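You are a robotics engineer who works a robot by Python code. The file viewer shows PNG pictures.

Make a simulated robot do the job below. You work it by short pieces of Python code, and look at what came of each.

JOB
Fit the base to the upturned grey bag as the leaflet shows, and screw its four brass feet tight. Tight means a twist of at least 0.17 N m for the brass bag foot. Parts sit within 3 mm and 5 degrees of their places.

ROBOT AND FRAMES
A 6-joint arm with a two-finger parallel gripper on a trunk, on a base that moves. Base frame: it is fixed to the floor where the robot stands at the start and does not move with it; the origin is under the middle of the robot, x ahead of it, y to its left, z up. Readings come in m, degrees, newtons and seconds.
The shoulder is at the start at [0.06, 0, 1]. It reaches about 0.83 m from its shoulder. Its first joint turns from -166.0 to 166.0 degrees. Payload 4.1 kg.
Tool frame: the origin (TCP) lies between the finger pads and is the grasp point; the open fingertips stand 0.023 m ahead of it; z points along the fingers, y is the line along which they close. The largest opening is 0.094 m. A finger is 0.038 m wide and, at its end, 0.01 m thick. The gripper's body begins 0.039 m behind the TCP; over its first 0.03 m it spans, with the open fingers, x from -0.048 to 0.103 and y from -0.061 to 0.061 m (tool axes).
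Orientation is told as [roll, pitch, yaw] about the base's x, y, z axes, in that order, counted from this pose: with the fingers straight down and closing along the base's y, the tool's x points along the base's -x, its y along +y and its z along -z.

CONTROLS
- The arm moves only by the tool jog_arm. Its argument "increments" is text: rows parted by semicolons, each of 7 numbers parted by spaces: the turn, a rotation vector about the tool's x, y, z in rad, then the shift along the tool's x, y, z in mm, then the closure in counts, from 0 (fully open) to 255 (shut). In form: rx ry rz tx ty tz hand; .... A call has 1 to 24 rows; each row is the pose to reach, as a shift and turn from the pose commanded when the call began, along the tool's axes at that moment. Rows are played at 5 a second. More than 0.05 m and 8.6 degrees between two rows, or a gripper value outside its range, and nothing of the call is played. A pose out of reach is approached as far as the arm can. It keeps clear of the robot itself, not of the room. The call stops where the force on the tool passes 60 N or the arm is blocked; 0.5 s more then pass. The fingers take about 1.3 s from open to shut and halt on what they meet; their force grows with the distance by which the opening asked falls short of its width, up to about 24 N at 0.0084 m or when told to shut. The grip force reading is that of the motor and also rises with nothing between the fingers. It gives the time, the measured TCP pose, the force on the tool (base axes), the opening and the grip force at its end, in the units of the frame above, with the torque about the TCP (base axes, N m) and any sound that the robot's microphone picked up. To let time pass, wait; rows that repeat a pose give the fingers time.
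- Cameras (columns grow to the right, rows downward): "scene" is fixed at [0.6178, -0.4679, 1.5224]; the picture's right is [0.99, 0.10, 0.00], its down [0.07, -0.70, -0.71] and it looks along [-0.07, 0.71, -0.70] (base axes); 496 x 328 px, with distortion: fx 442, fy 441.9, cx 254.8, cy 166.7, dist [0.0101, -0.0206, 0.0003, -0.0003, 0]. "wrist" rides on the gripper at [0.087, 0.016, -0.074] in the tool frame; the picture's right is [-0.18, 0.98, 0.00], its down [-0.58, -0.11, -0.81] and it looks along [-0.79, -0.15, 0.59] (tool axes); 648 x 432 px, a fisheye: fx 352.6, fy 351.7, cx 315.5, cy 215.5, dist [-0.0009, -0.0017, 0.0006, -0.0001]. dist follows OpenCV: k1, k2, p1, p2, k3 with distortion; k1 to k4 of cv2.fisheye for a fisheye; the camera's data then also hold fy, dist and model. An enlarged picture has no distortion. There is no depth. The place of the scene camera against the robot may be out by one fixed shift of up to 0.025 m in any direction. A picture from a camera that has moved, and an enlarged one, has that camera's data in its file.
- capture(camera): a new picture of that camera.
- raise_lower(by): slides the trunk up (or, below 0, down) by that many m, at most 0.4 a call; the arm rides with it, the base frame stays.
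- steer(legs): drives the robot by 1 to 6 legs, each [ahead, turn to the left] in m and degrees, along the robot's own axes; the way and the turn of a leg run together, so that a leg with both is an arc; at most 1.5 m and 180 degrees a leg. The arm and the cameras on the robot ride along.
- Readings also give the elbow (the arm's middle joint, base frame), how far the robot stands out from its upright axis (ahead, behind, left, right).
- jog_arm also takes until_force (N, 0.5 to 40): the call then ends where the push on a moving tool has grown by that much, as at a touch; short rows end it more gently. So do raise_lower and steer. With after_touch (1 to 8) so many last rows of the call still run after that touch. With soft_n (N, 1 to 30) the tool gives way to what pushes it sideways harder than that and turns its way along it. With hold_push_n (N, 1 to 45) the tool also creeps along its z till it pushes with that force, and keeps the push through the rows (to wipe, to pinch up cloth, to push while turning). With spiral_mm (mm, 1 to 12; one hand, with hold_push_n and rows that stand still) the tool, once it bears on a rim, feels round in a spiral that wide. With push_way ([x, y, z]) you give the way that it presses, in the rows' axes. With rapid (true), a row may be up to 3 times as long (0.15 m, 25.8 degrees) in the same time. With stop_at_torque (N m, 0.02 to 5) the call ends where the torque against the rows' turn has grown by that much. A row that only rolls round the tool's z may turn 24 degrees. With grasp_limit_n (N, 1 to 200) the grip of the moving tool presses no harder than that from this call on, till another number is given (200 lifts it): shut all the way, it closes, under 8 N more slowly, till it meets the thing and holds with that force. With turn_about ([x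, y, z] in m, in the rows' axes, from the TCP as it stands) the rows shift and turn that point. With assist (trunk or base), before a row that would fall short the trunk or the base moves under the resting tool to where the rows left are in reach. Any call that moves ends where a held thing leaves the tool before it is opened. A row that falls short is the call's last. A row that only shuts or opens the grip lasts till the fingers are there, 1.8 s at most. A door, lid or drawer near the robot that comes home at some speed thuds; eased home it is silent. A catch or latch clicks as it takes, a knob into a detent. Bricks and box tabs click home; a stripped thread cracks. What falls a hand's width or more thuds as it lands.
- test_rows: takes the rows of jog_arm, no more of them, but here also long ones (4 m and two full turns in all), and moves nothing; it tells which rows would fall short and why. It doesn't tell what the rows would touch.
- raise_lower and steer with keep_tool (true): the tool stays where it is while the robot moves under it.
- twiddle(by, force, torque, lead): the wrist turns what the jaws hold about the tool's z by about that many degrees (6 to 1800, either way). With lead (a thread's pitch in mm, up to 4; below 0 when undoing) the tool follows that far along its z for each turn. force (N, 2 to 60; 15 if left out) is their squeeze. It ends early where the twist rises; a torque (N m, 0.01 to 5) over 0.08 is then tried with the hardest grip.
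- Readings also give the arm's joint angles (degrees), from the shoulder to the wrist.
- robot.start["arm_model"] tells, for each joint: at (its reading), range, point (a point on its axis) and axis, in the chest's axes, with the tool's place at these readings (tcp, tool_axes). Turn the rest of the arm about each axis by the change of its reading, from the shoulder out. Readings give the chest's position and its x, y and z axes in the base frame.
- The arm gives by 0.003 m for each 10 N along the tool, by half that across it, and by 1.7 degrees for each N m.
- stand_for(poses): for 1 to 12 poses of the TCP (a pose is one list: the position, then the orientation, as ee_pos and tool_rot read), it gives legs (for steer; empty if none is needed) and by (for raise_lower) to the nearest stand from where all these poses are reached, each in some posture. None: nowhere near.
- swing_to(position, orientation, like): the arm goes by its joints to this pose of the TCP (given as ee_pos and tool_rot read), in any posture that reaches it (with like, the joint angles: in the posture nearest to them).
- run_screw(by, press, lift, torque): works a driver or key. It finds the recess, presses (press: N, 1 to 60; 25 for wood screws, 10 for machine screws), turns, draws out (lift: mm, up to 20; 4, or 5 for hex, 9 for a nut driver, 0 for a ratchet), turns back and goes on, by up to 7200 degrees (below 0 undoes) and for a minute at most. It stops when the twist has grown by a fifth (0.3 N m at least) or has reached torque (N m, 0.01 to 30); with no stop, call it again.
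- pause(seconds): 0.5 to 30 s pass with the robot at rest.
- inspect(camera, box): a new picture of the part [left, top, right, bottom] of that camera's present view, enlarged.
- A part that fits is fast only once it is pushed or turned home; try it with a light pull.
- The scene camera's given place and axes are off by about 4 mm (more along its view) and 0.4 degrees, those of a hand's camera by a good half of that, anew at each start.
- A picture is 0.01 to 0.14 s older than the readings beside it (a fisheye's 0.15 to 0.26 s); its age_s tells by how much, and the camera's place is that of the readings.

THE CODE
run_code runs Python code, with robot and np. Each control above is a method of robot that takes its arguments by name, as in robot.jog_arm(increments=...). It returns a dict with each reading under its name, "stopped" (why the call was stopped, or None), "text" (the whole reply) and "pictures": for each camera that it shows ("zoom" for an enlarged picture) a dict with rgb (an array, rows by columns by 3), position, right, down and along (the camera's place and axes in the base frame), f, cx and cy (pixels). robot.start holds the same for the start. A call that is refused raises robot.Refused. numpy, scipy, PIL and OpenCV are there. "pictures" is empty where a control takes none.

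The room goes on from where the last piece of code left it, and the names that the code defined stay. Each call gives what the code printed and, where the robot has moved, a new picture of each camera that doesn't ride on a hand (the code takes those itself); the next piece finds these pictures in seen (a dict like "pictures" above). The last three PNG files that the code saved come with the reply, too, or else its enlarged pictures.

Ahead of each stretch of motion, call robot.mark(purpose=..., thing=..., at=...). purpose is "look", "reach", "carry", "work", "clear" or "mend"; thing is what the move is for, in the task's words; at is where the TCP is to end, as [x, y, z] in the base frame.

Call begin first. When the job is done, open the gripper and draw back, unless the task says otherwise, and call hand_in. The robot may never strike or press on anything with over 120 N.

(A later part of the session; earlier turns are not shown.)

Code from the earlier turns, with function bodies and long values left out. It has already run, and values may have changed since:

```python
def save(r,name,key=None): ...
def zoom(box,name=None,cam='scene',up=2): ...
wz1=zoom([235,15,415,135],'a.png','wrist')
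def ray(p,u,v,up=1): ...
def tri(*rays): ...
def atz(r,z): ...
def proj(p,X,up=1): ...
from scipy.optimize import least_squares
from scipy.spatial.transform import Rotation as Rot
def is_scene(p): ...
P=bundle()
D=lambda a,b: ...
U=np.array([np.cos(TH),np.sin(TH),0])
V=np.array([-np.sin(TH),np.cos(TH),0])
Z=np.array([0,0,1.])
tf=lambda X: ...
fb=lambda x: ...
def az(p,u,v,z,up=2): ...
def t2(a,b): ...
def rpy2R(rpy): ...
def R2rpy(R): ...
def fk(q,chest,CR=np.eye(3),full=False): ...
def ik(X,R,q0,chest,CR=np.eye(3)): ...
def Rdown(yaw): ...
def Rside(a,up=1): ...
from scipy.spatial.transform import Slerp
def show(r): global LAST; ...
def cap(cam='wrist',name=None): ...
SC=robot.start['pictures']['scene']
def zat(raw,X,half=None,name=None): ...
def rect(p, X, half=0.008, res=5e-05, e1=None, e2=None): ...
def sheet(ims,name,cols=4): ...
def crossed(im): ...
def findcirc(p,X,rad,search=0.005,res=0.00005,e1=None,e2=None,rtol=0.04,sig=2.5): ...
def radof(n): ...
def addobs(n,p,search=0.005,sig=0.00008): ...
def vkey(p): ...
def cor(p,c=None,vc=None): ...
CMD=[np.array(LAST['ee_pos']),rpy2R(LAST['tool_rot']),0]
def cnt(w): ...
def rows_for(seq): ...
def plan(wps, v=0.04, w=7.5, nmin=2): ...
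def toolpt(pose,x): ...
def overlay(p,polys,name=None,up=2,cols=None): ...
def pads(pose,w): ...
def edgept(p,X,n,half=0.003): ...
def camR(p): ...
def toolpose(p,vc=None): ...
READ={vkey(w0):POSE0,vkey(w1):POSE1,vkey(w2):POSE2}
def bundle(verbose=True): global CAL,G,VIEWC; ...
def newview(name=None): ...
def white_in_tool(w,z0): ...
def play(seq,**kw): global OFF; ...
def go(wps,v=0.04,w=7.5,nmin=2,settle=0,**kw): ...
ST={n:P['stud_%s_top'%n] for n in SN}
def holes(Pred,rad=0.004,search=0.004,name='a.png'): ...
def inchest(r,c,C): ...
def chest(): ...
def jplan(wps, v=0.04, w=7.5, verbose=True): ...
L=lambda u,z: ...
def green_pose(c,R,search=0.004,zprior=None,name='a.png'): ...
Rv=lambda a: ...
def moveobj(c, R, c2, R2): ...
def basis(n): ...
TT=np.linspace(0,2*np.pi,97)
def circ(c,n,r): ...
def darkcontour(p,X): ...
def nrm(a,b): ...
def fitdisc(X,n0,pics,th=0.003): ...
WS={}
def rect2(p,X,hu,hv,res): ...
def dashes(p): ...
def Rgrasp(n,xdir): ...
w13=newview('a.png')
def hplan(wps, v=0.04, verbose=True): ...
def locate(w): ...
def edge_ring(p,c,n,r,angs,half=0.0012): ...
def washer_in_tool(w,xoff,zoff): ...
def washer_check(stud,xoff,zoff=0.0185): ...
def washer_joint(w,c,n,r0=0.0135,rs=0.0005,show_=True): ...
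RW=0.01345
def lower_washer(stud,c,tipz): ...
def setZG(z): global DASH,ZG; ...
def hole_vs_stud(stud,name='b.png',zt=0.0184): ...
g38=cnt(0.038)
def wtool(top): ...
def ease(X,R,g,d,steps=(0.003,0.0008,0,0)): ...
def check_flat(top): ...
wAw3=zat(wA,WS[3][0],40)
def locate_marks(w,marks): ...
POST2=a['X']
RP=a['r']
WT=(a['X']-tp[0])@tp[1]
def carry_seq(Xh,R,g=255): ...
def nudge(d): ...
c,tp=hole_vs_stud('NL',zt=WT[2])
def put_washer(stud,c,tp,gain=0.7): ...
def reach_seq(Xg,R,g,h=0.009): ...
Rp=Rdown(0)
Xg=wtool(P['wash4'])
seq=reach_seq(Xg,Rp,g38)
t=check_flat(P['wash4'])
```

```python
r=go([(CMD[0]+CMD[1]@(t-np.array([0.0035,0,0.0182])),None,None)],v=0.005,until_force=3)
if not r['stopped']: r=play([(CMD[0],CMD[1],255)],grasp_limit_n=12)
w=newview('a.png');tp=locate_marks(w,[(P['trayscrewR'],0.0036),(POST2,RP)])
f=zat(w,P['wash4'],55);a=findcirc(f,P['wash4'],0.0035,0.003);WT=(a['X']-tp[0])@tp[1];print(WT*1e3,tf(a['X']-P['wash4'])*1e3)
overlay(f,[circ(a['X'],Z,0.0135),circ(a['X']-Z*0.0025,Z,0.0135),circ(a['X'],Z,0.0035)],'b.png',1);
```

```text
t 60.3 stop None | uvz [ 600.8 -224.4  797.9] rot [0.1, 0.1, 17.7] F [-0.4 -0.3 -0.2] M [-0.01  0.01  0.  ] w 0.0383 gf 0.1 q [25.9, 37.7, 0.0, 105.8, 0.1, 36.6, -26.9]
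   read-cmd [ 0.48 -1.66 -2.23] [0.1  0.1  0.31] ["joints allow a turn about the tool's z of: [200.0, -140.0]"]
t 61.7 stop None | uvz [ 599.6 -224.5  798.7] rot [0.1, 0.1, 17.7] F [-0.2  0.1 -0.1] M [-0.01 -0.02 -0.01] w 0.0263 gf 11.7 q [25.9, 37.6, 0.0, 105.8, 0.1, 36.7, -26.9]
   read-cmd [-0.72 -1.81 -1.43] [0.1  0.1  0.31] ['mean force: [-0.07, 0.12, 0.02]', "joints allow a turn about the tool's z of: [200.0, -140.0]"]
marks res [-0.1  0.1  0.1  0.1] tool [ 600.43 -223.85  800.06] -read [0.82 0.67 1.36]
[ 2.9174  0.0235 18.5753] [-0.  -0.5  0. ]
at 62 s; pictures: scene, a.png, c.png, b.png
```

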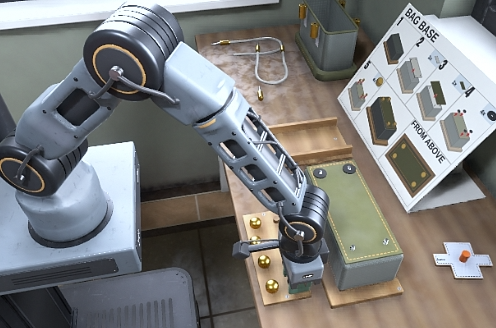

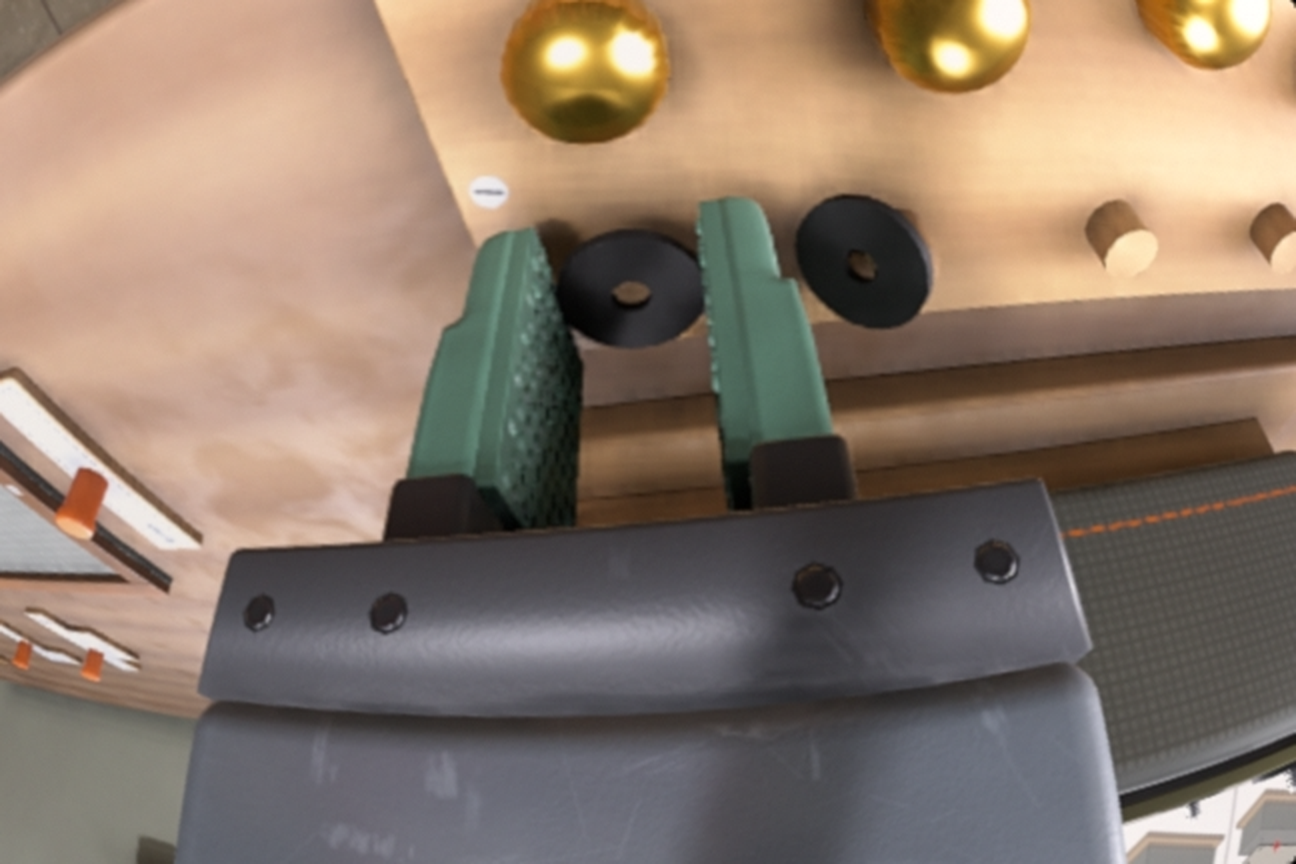

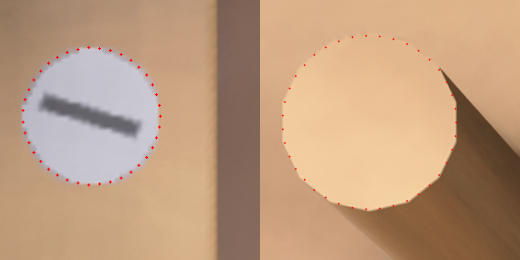

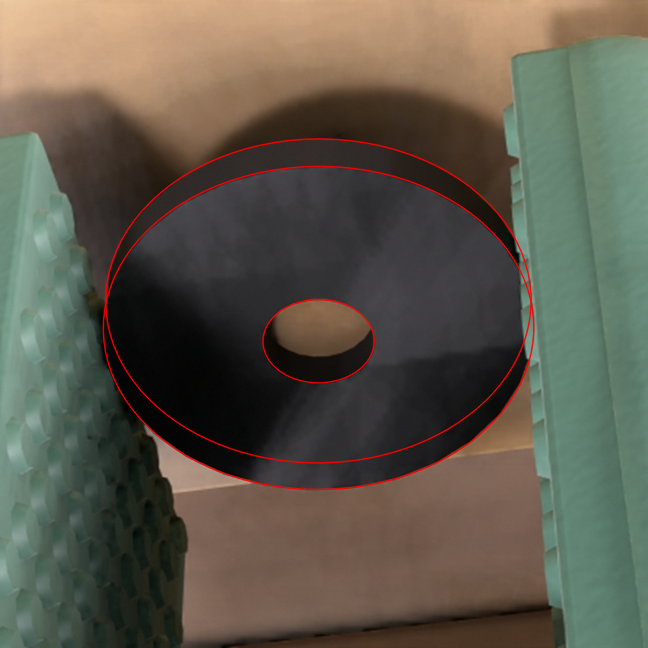

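```python
wB=w;wBw3=zat(w,WS[3][0],50);wBf4=zoom([235,0,350,85],None,'wrist')
Rp=Rdown(28);Xh=ST['FR']+Z*0.005-Rp@WT
seq=carry_seq(Xh,Rp)
tx=robot.test_rows(increments=rows_for(seq))['text'];print(tx)
for X,R,g in seq: print((tf(X)*1e3).round(),end=' ')
assert tx.startswith('every')
robot.mark(purpose='carry',thing='washer',at=list(Xh-Z*0.009))
r=play(seq);WX=WT[0]
c,tp=hole_vs_stud('FR',zt=WT[2])
```

```text
every row is in reach
[ 600. -223.  815.] [ 601. -223.  848.] [ 603. -225.  878.] [ 607. -226.  898.] [ 614. -227.  913.] [ 625. -229.  926.] [ 644. -231.  935.] [ 681. -233.  941.] [ 716. -236.  939.] [ 743. -237.  932.] [ 752. -237.  919.] [ 752. -237.  914.] [ 752. -237.  912.] [ 752. -237.  911.] [ 752. -237.  911.] t 64.8 stop None | uvz [ 753.4 -237.4  909.1] rot [-0.1, -0.1, 45.4] F [-0.7 -0.8  0.4] M [0.01 0.02 0.01] w 0.0263 gf 11.0 q [20.6, 50.8, 0.0, 59.4, 0.1, 69.8, -49.1]
   read-cmd [ 0.94 -0.69 -1.62] [-0.04 -0.14  0.01] ["joints allow a turn about the tool's z of: [220.0, -120.0]"]
stitches 30 rms 1.82 tool [ 752.05 -237.32  911.09] -read [-1.34  0.03  1.99] z axis [ 0.0018  0.0015 -1.    ]
hole-stud wrist [-0.36 -0.59  5.36] scene [-0.11 -1.44  5.36]
at 65 s; pictures: scene, b.png
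```

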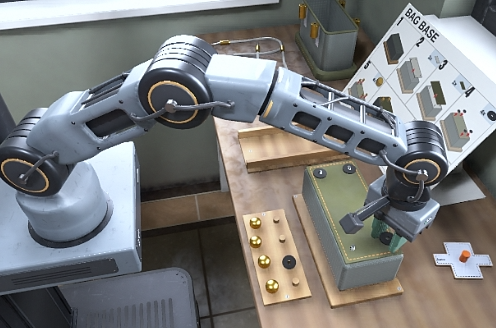

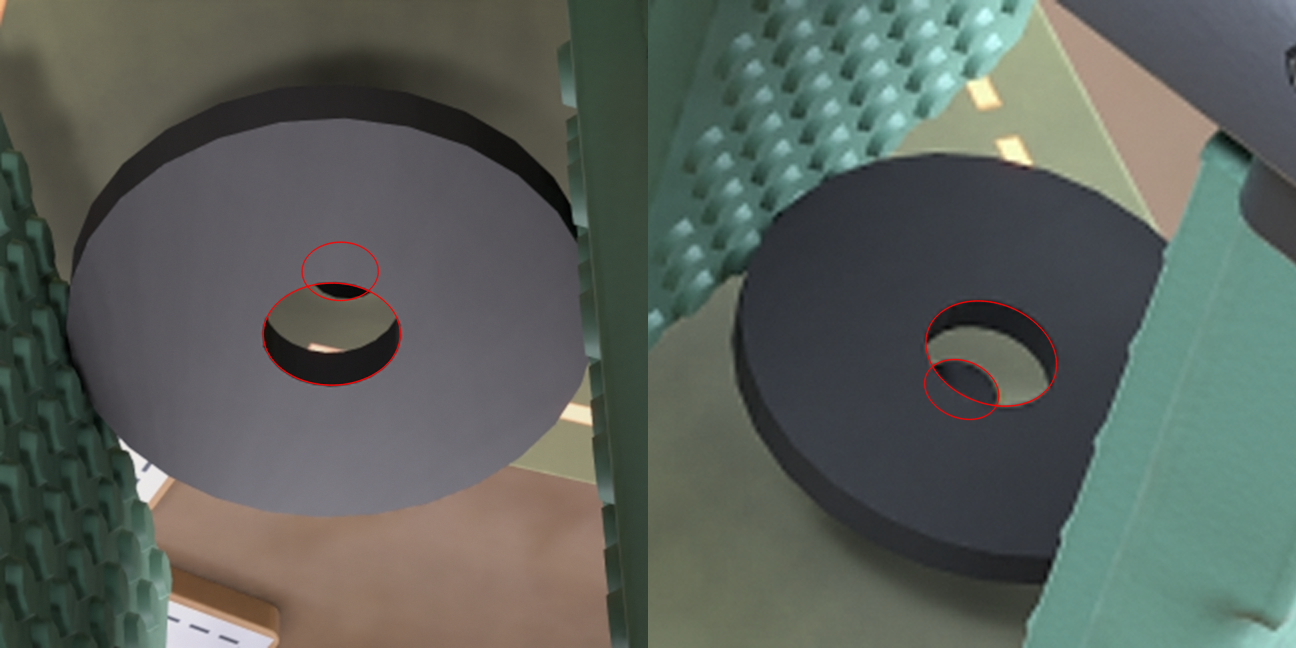

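```python
r=put_washer('FR',ST['FR']+fb([0.00005,-0.0007,0]),(tp[0]-Z*0.001,tp[1]),gain=0.9)
```

```text
t 66.3 stop None | uvz [ 752.  -236.1  900.8] rot [-0.1, -0.1, 45.4] F [-0.2 -0.3  1.2] M [ 0.03 -0.01  0.03] w 0.0263 gf 11.4 q [20.5, 51.3, 0.0, 60.1, 0.1, 68.6, -49.0]
   read-cmd [-0.4  -0.04 -1.43] [-0.04 -0.14  0.01] ["joints allow a turn about the tool's z of: [220.0, -120.0]"]
t 67.1 stop None | uvz [ 752.  -236.2  900.9] rot [-0.1, -0.1, 45.4] F [ 0.7  0.1 -0.1] M [ 0.02  0.02 -0.01] w 0.0386 gf 0.1 q [20.5, 51.3, 0.0, 60.1, 0.1, 68.6, -49.0]
   read-cmd [-0.43 -0.14 -1.33] [-0.04 -0.14  0.01] ['mean force: [-0.13, 0.06, 0.12]', "joints allow a turn about the tool's z of: [220.0, -120.0]"]
at 67 s; pictures: scene, a.png
```

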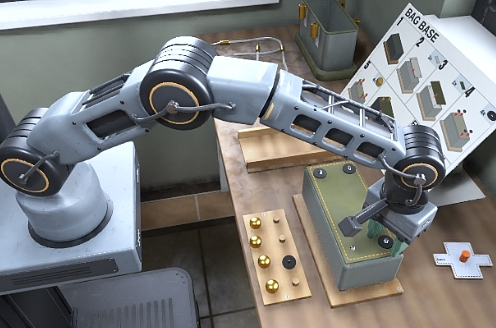

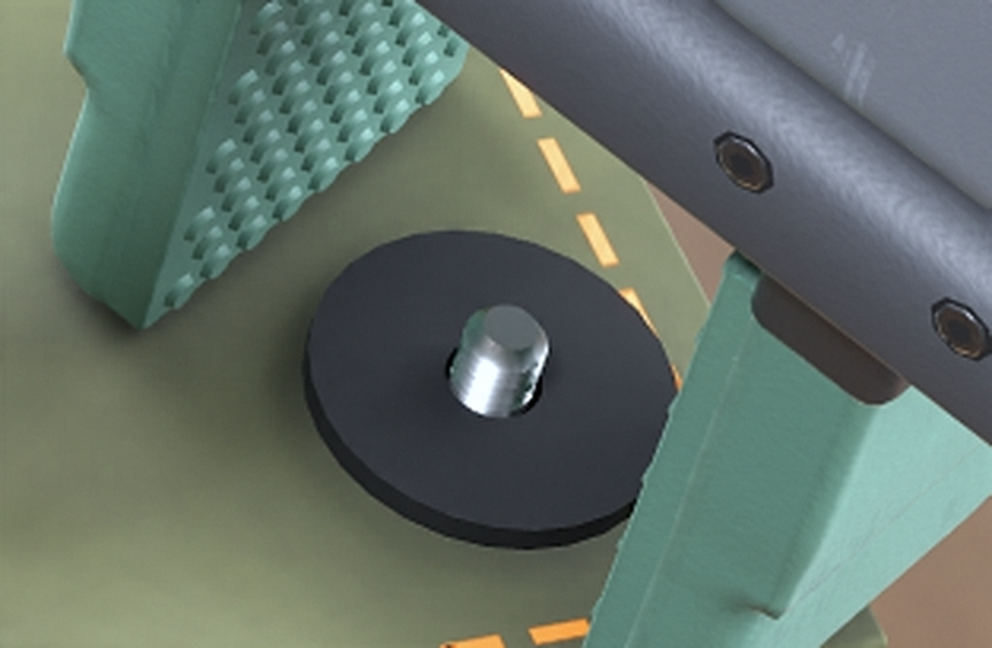

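```python
print('mat corner',az(wB,152,590,0.768),az(wB,0,440,0.768),'piece',az(wB,188,538,0.766),az(wB,20,362,0.766))
c,n,_=WS[3]
def fit_ring(c,n,pics):
    x=np.r_[c,(n@U)/n[2],(n@V)/n[2]]
    for it in range(3):
        c,n=x[:3],nrm(*x[3:5]);aa,bb=basis(n);dirs=np.cos(TT[:-1])[:,None]*aa+np.sin(TT[:-1])[:,None]*bb;E=[]
        for p in pics:
            q=cor(p);t=q['position']-c;t-=n*(t@n);t/=np.linalg.norm(t);k=dirs@t
            for sel,s in((k<-0.1,1),(k>0.1,-1)):
                for uv in edge_ring(p,c+s*n*0.00125,n,RW,TT[:-1][sel],0.0008): E.append((s,*ray(q,*uv)))
        K,O,Dd=[np.array([e[i] for e in E]) for i in range(3)]
        def res(y):
            n=nrm(*y[3:5]);cc=y[:3]+np.outer(K,n)*0.00125;Y=O+Dd*(((cc-O)@n)/(Dd@n))[:,None];return (np.linalg.norm(Y-cc,axis=1)-RW)/0.00015
        s=least_squares(res,x,x_scale=[.001]*3+[.05]*2,loss='soft_l1');x=s.x
    n=nrm(*x[3:5]);print(tf(x[:3])*1e3,tf(n),np.degrees(np.arccos(n[2])),np.degrees(np.arctan2(n@V,n@U)),np.median(abs(s.fun)));return x[:3],n
s3w=zat(SC,c,12);c3,n3=fit_ring(c,n,[wBw3,s3w,wz1])
pl=[circ(c3+s*n3*0.00125,n3,RW) for s in(-1,1)];sheet([overlay(wBw3,pl,up=1),overlay(wAw3,pl,up=1),overlay(s3w,pl)[:,172:820]],'a.png')
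R3=Rgrasp(n3,-Z);X3=c3-R3@np.array([0.011,0,0.020])
mid=Slerp([0,1],Rot.from_matrix([CMD[1],R3]));c0=CMD[0].copy()
seq=plan([(c0+Z*0.02,None,g38),(c0+fb([-0.045,0.003,0.04]),mid(0.18).as_matrix(),g38),(fb([.625,-.228,.918]),mid(0.65).as_matrix(),g38),(X3+n3*0.03+Z*0.025,R3,g38),(X3+n3*0.018,R3,g38)],v=0.035)+ease(X3+n3*0.009,R3,g38,n3)
q=LAST['joint angles']
for X,R,g in seq: q,e=ik(X,R,q,*chest());print((tf(X)*1e3).round(),q.round(),'cam',(tf(toolpt((X,R),[95,16,-74]))*1e3).round(),'hous',(tf(toolpt((X,R),[26,-47,-41]))*1e3).round(),'tip',(tf(toolpt((X,R),[19,-29,23]))*1e3).round())
print(robot.test_rows(increments=rows_for(seq+[(X3,R3,g38)]))['text'])
```

```text
mat corner [ 741.1337 -487.7626  768.    ] [ 618.7202 -459.0251  768.    ] piece [ 695.7497 -419.7667  766.    ] [ 590.2655 -407.209   766.    ]
[ 598.6317 -181.6763  778.1045] [-0.1084 -0.6196  0.7774] 38.977455185402945 -99.92595275822808 0.41315039601096815
[ 752. -236.  919.] [ 20.  50.   0.  60.   0.  70. -49.] cam [ 661. -267.  993.] hous [ 752. -290.  960.] tip [ 749. -271.  896.]
[ 737. -235.  935.] [ 22.  45.   0.  65.   4.  69. -56.] cam [ 645. -276. 1005.] hous [ 738. -291.  974.] tip [ 737. -268.  911.]
[ 704. -233.  942.] [ 24.  38.   0.  76.   9.  65. -66.] cam [ 615. -286. 1004.] hous [ 710. -290.  977.] tip [ 709. -265.  916.]
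[ 682. -232.  940.] [ 27.  35.   0.  83.  14.  63. -77.] cam [ 595. -297.  994.] hous [ 691. -291.  972.] tip [ 690. -261.  912.]
[ 660. -231.  935.] [ 29.  32.   0.  88.  19.  62. -88.] cam [ 578. -308.  981.] hous [ 674. -291.  964.] tip [ 673. -257.  906.]
[ 642. -230.  928.] [ 32.  31.   0.  92.  23.  62. -99.] cam [ 566. -317.  965.] hous [ 660. -290.  953.] tip [ 658. -253.  897.]
[ 627. -228.  919.] [  34.   31.    0.   95.   27.   64. -109.] cam [ 558. -324.  947.] hous [ 650. -288.  942.] tip [ 647. -248.  888.]
[ 614. -224.  906.] [  36.   32.    0.   97.   31.   65. -119.] cam [ 553. -328.  925.] hous [ 641. -282.  926.] tip [ 637. -239.  875.]
[ 602. -216.  883.] [  37.   34.    0.   99.   34.   65. -129.] cam [ 551. -326.  893.] hous [ 634. -272.  901.] tip [ 628. -227.  853.]
[ 595. -207.  857.] [  37.   38.    0.  100.   37.   66. -138.] cam [ 555. -321.  858.] hous [ 632. -261.  873.] tip [ 623. -213.  827.]
[ 595. -200.  830.] [  37.   42.    0.  100.   38.   64. -142.] cam [ 558. -316.  828.] hous [ 633. -253.  846.] tip [ 623. -205.  800.]
[ 596. -197.  815.] [  36.   44.    0.  100.   39.   63. -143.] cam [ 559. -313.  812.] hous [ 634. -250.  830.] tip [ 624. -202.  785.]
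[ 597. -193.  810.] [  36.   44.    0.  100.   40.   62. -144.] cam [ 560. -309.  808.] hous [ 635. -246.  825.] tip [ 625. -198.  780.]
[ 597. -192.  808.] [  36.   44.    0.  100.   40.   62. -144.] cam [ 560. -308.  806.] hous [ 635. -245.  824.] tip [ 625. -197.  778.]
[ 597. -191.  808.] [  36.   44.    0.  100.   40.   62. -144.] cam [ 560. -307.  805.] hous [ 635. -245.  823.] tip [ 625. -197.  778.]
[ 597. -191.  808.] [  36.   44.    0.  100.   40.   62. -144.] cam [ 560. -307.  805.] hous [ 635. -245.  823.] tip [ 625. -197.  778.]
every row is in reach
at 67 s; pictures: scene, a.png
```

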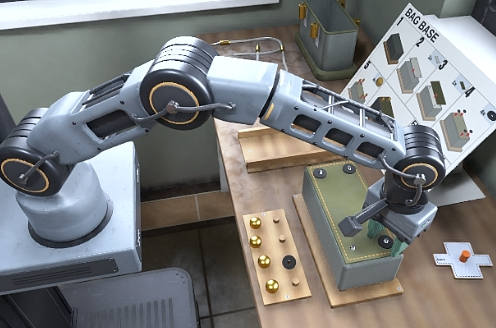

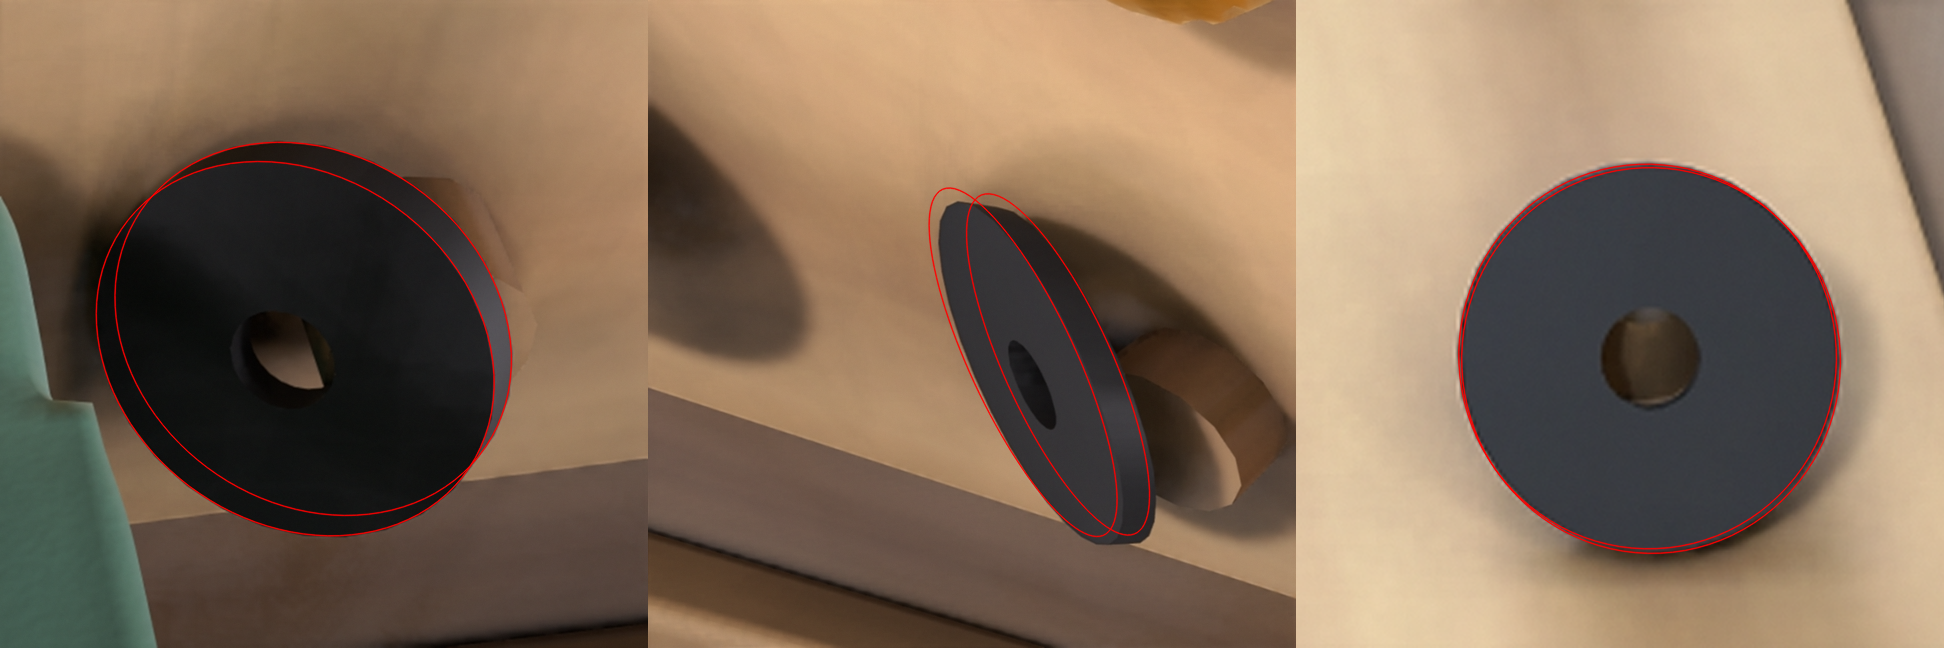

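```python
robot.mark(purpose='reach',thing='washer',at=list(X3))
r=play(seq)
w=newview('a.png');tp=toolpose(w);rd=READ[vkey(w)];f=zat(w,c3,55)
a=findcirc(f,c3+n3*0.00125,0.0035,0.004,e1=R3[:,1],e2=-R3[:,0]);cm=a['X']-n3*0.00125
t=(cm-tp[0])@tp[1];print(t*1e3,(c3-rd[0])@rd[1]*1e3)
overlay(f,[circ(cm+s*n3*0.00125,n3,RW) for s in(-1,1)],'b.png',1);
```

```text
t 70.4 stop None | uvz [ 598.  -191.1  806.3] rot [0.1, -38.7, 97.5] F [-0.1 -0.1  0.2] M [ 0.03  0.01 -0.03] w 0.0386 gf 0.1 q [35.5, 44.5, 0.0, 99.9, 39.5, 61.8, -143.7]
   read-cmd [ 1.05  0.11 -1.27] [-0.26  0.12  0.1 ] ["joints allow a turn about the tool's z of: [310.0, -20.0]"]
[10.8054  0.7638 28.2507] [10.2889  0.9639 27.8869]
at 70 s; pictures: scene, a.png, b.png
```

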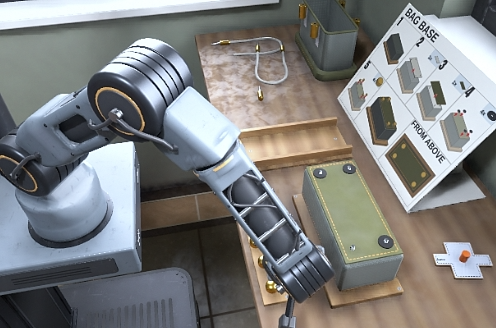

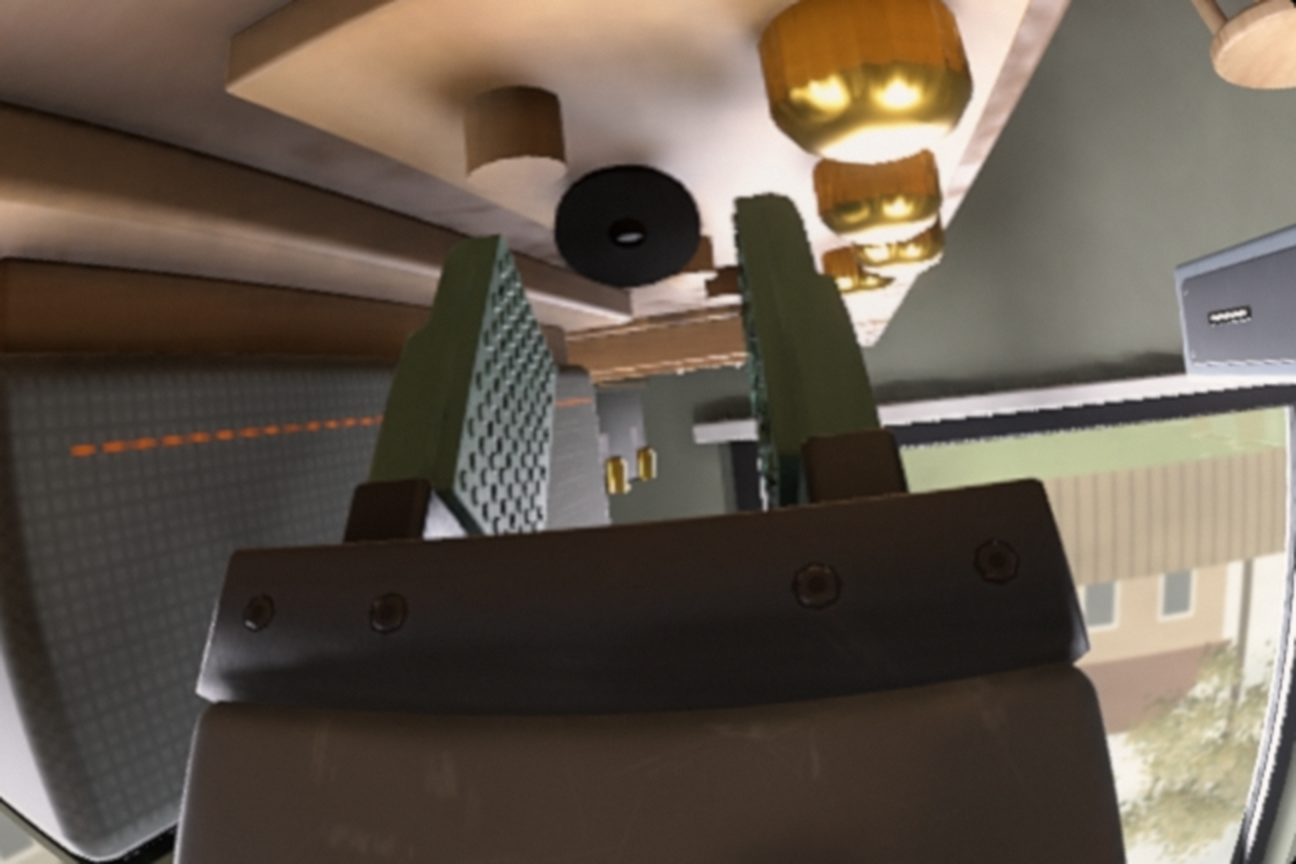

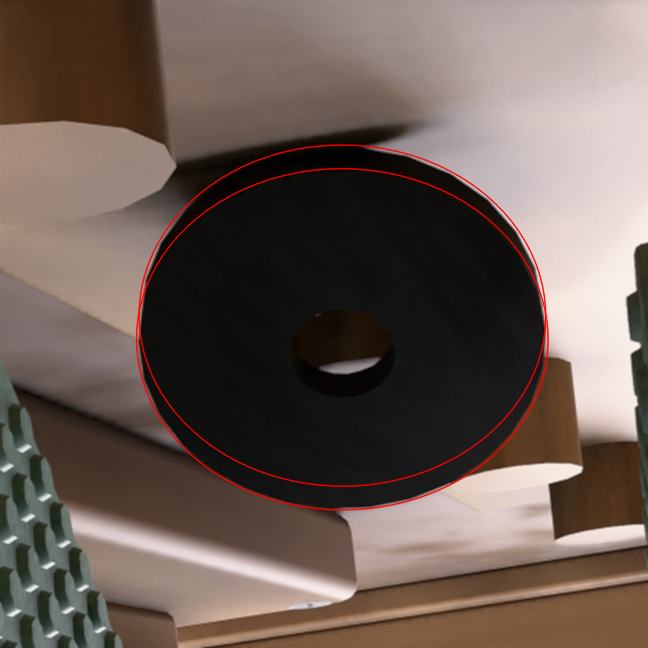

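```python
wC=w;wCf4=zoom([370,0,495,125],None,'wrist')
r=go([(CMD[0]+CMD[1]@np.array([-0.0005,0.0007,0.0088]),None,None)],v=0.005,until_force=3)
if not r['stopped']: r=play([(CMD[0],CMD[1],255)],grasp_limit_n=12)
w=newview('a.png');tp=toolpose(w);rd=READ[vkey(w)];f=zat(w,c3,55)
a=findcirc(f,c3+n3*0.00125,0.0035,0.004,e1=R3[:,1],e2=-R3[:,0]);cm=a['X']-n3*0.00125
WT=(a['X']-tp[0])@tp[1];print(WT*1e3,(c3+n3*0.00125-rd[0])@rd[1]*1e3)
overlay(f,[circ(cm+s*n3*0.00125,n3,RW) for s in(-1,1)],'b.png',1);
```

```text
t 71.3 stop None | uvz [ 598.  -185.   800.4] rot [0.0, -38.7, 97.5] F [0.4 1.1 0.1] M [ 0.   -0.03 -0.03] w 0.0386 gf 0.1 q [34.9, 45.0, 0.0, 100.6, 40.2, 60.7, -144.2]
   read-cmd [ 0.74  0.22 -0.64] [-0.27  0.05  0.04] ["joints allow a turn about the tool's z of: [310.0, -20.0]"]
t 72.7 stop None | uvz [ 598.1 -185.3  800. ] rot [0.1, -39.2, 97.5] F [-0.4 -0.6  0.2] M [-0.03  0.01  0.03] w 0.0261 gf 10.8 q [35.1, 45.2, 0.0, 100.4, 40.5, 61.0, -144.5]
   read-cmd [ 0.77  0.   -1.04] [0.23 0.04 0.1 ] ['mean force: [0.05, 0.01, 0.11]', "joints allow a turn about the tool's z of: [310.0, -20.0]"]
[11.1537  0.2048 17.6975] [11.0197  0.0271 18.0129]
at 73 s; pictures: scene, a.png, b.png
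```

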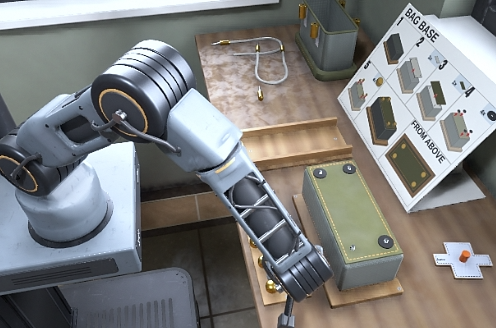

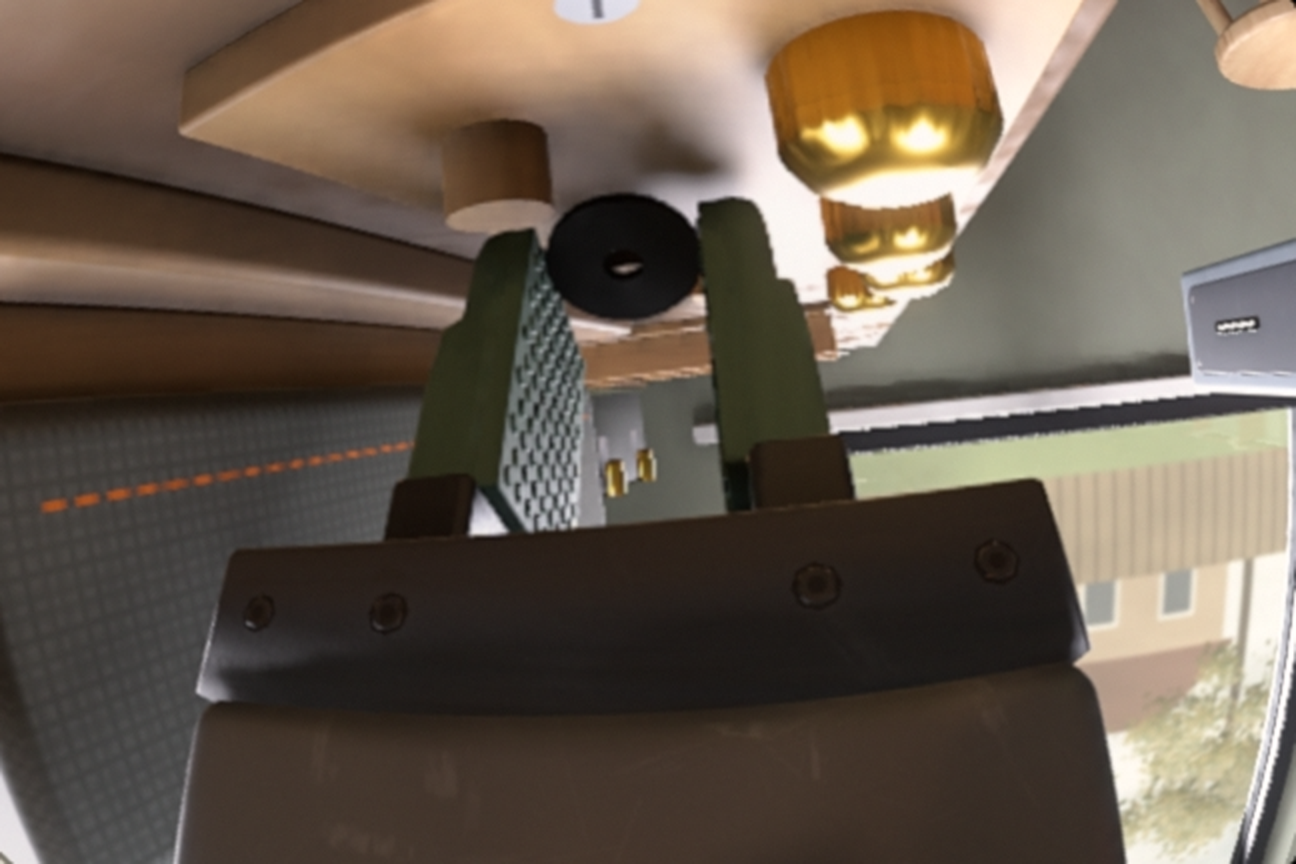

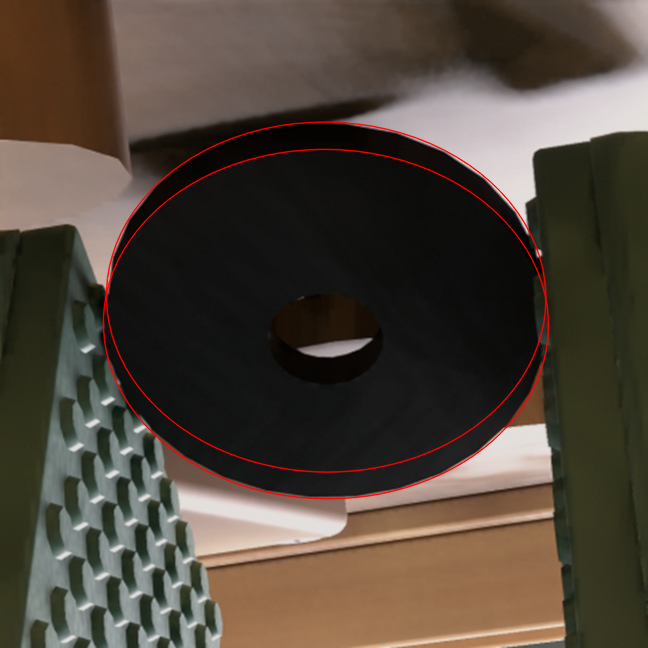

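```python
WT=np.array([0.0107,0.0001,0.0182]);WX=WT[0]
Rp=Rdown(95);Xh=ST['NR']+Z*0.005-Rp@WT
seq=carry_seq(Xh,Rp)
tx=robot.test_rows(increments=rows_for(seq))['text'];print(tx)
for X,R,g in seq: print((tf(X)*1e3).round(),'hous',(tf(toolpt((X,R),[[26,-47,-41],[-26,-47,-41]]))*1e3).round().ravel(),'tip',(tf(toolpt((X,R),[19,-24,23]))*1e3).round())
assert tx.startswith('every')
robot.mark(purpose='carry',thing='washer',at=list(Xh-Z*0.009))
r=play(seq)
c,tp=hole_vs_stud('NR',zt=WT[2])
```

```text
every row is in reach
[ 597. -185.  816.] hous [ 636. -239.  832.  643. -199.  865.] tip [ 621. -190.  787.]
[ 598. -188.  850.] hous [ 637. -241.  865.  644. -201.  898.] tip [ 622. -192.  820.]
[ 601. -192.  878.] hous [ 640. -245.  894.  647. -204.  926.] tip [ 625. -197.  848.]
[ 604. -195.  893.] hous [ 646. -243.  916.  651. -199.  942.] tip [ 628. -202.  864.]
[ 608. -197.  906.] hous [ 652. -240.  934.  655. -192.  955.] tip [ 632. -206.  877.]
[ 613. -198.  916.] hous [ 659. -236.  949.  659. -186.  963.] tip [ 638. -211.  889.]
[ 620. -201.  923.] hous [ 667. -232.  960.  666. -181.  969.] tip [ 645. -215.  898.]
[ 629. -205.  929.] hous [ 678. -229.  969.  674. -177.  971.] tip [ 654. -221.  905.]
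[ 650. -217.  933.] hous [ 700. -239.  974.  695. -187.  974.] tip [ 676. -234.  910.]
[ 679. -227.  932.] hous [ 728. -249.  973.  724. -197.  973.] tip [ 705. -244.  909.]
[ 689. -227.  918.] hous [ 738. -249.  959.  734. -197.  959.] tip [ 715. -244.  895.]
[ 689. -227.  913.] hous [ 738. -249.  954.  734. -197.  954.] tip [ 715. -244.  890.]
[ 689. -227.  911.] hous [ 738. -249.  952.  734. -197.  952.] tip [ 715. -244.  888.]
[ 689. -227.  910.] hous [ 738. -249.  951.  734. -197.  951.] tip [ 715. -244.  887.]
[ 689. -227.  910.] hous [ 738. -249.  951.  734. -197.  951.] tip [ 715. -244.  887.]
t 75.8 stop None | uvz [ 690.4 -227.8  909.9] rot [0.1, -0.1, 112.5] F [ 0.1 -0.6 -0.8] M [-0.04  0.01  0.02] w 0.0261 gf 11.1 q [22.0, 38.2, 0.0, 81.8, 0.1, 60.2, -117.8]
   read-cmd [ 1.35 -0.43 -0.44] [0.09 0.11 0.11] ["joints allow a turn about the tool's z of: [290.0, -50.0]"]
stitches 24 rms 0.69 tool [ 689.71 -227.86  911.18] -read [-0.67 -0.07  1.28] z axis [-0.0033  0.0022 -1.    ]
hole-stud wrist [ 0.67 -0.55  5.82] scene [-0.43 -0.65  5.82]
at 76 s; pictures: scene, b.png
```

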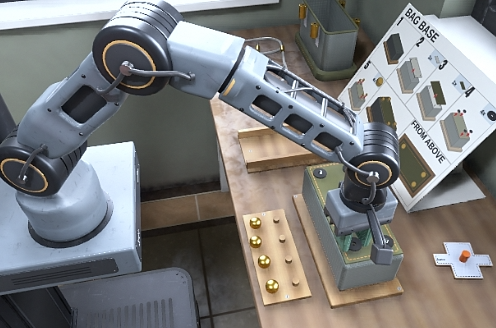

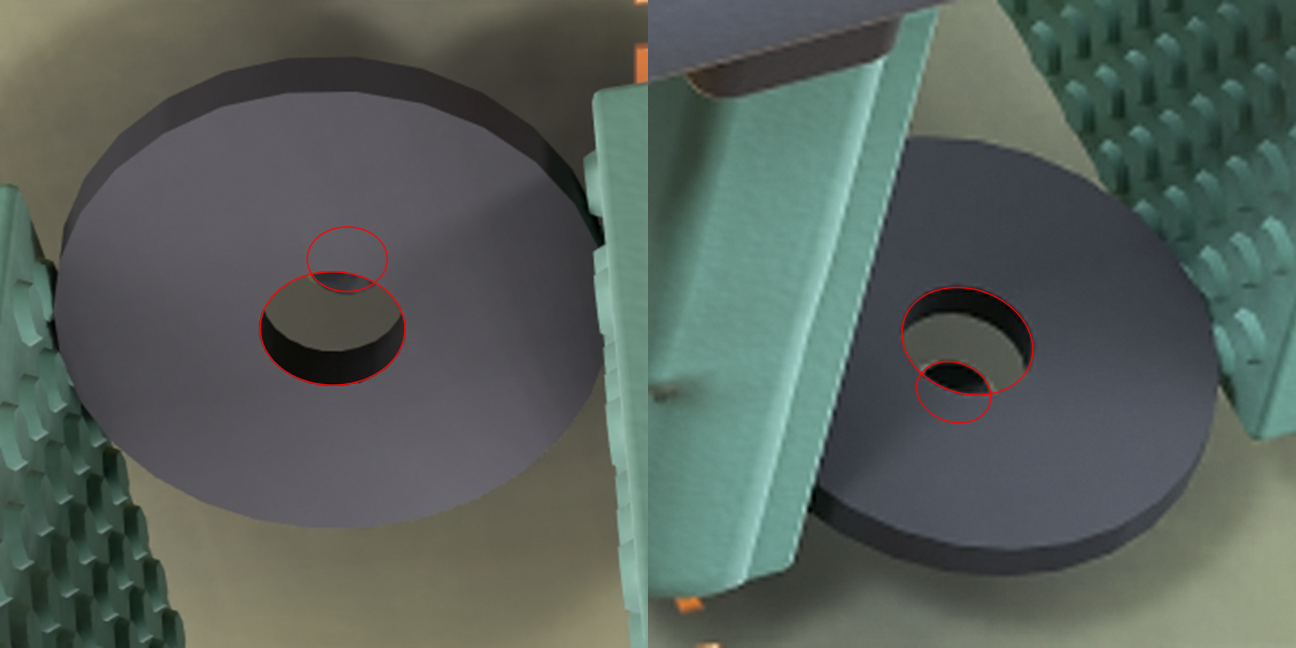

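```python
r=put_washer('NR',ST['NR']+fb([0.00035,-0.0003,0]),(tp[0]-Z*0.001,tp[1]),gain=0.9)
```

```text
t 77.1 stop None | uvz [ 688.3 -227.5  902.6] rot [0.1, -0.1, 112.5] F [ 0.3  0.1 -0.2] M [ 0.01 -0.01 -0.02] w 0.0261 gf 10.8 q [22.0, 38.7, 0.0, 82.4, 0.1, 59.0, -117.9]
   read-cmd [-0.45 -0.45  0.85] [0.09 0.11 0.11] ["joints allow a turn about the tool's z of: [290.0, -50.0]"]
t 77.9 stop None | uvz [ 688.3 -227.8  902.7] rot [0.1, -0.1, 112.5] F [-0.5  0.1  0.2] M [-0.02  0.02  0.01] w 0.0381 gf 0.1 q [22.1, 38.7, 0.0, 82.4, 0.1, 59.0, -117.9]
   read-cmd [-0.42 -0.67  0.95] [0.09 0.11 0.11] ['mean force: [0.03, -0.04, 0.11]', "joints allow a turn about the tool's z of: [290.0, -50.0]"]
at 78 s; pictures: scene, a.png
```

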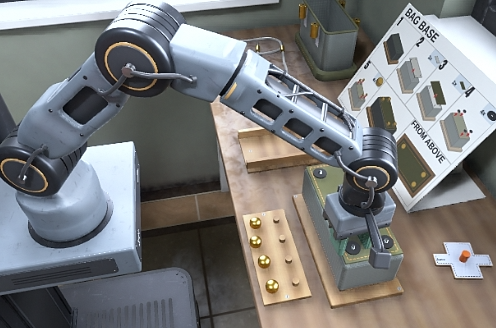

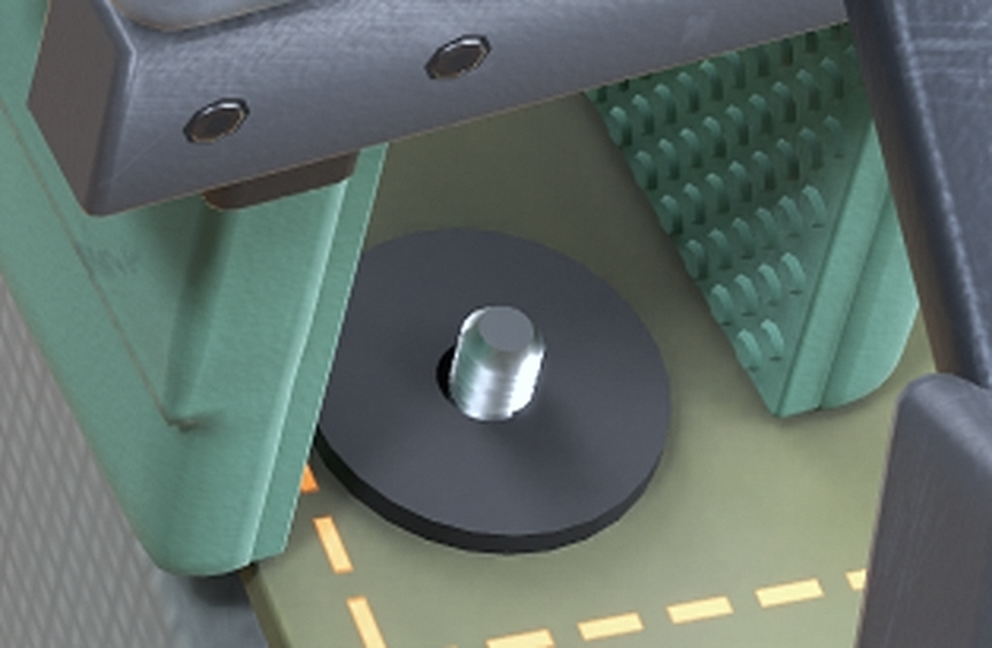

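```python
FT={1:fb([.5550,-.0730,.7685]),2:fb([.5453,-.1195,.7685]),3:fb([.5522,-.1680,.7685]),4:fb([.5550,-.2229,.7685])}
PROF=[(0,12),(9,12),(13,8.5),(15,0.1)]
def footpl(b,ax=Z): return [circ(b+ax*h*1e-3,ax,r*1e-3) for h,r in PROF]
allf=sum([footpl(b) for b in FT.values()],[])
SF={k:zat(SC,b+Z*0.007,10) for k,b in FT.items()}
sheet([overlay(wCf4,allf,up=1),overlay(wBf4,allf,up=1)]+[overlay(SF[k],allf)[:,172:820] for k in SF],'a.png',3)
overlay(w13,allf,'b.png');
```

```text
at 78 s; pictures: a.png, b.png
```

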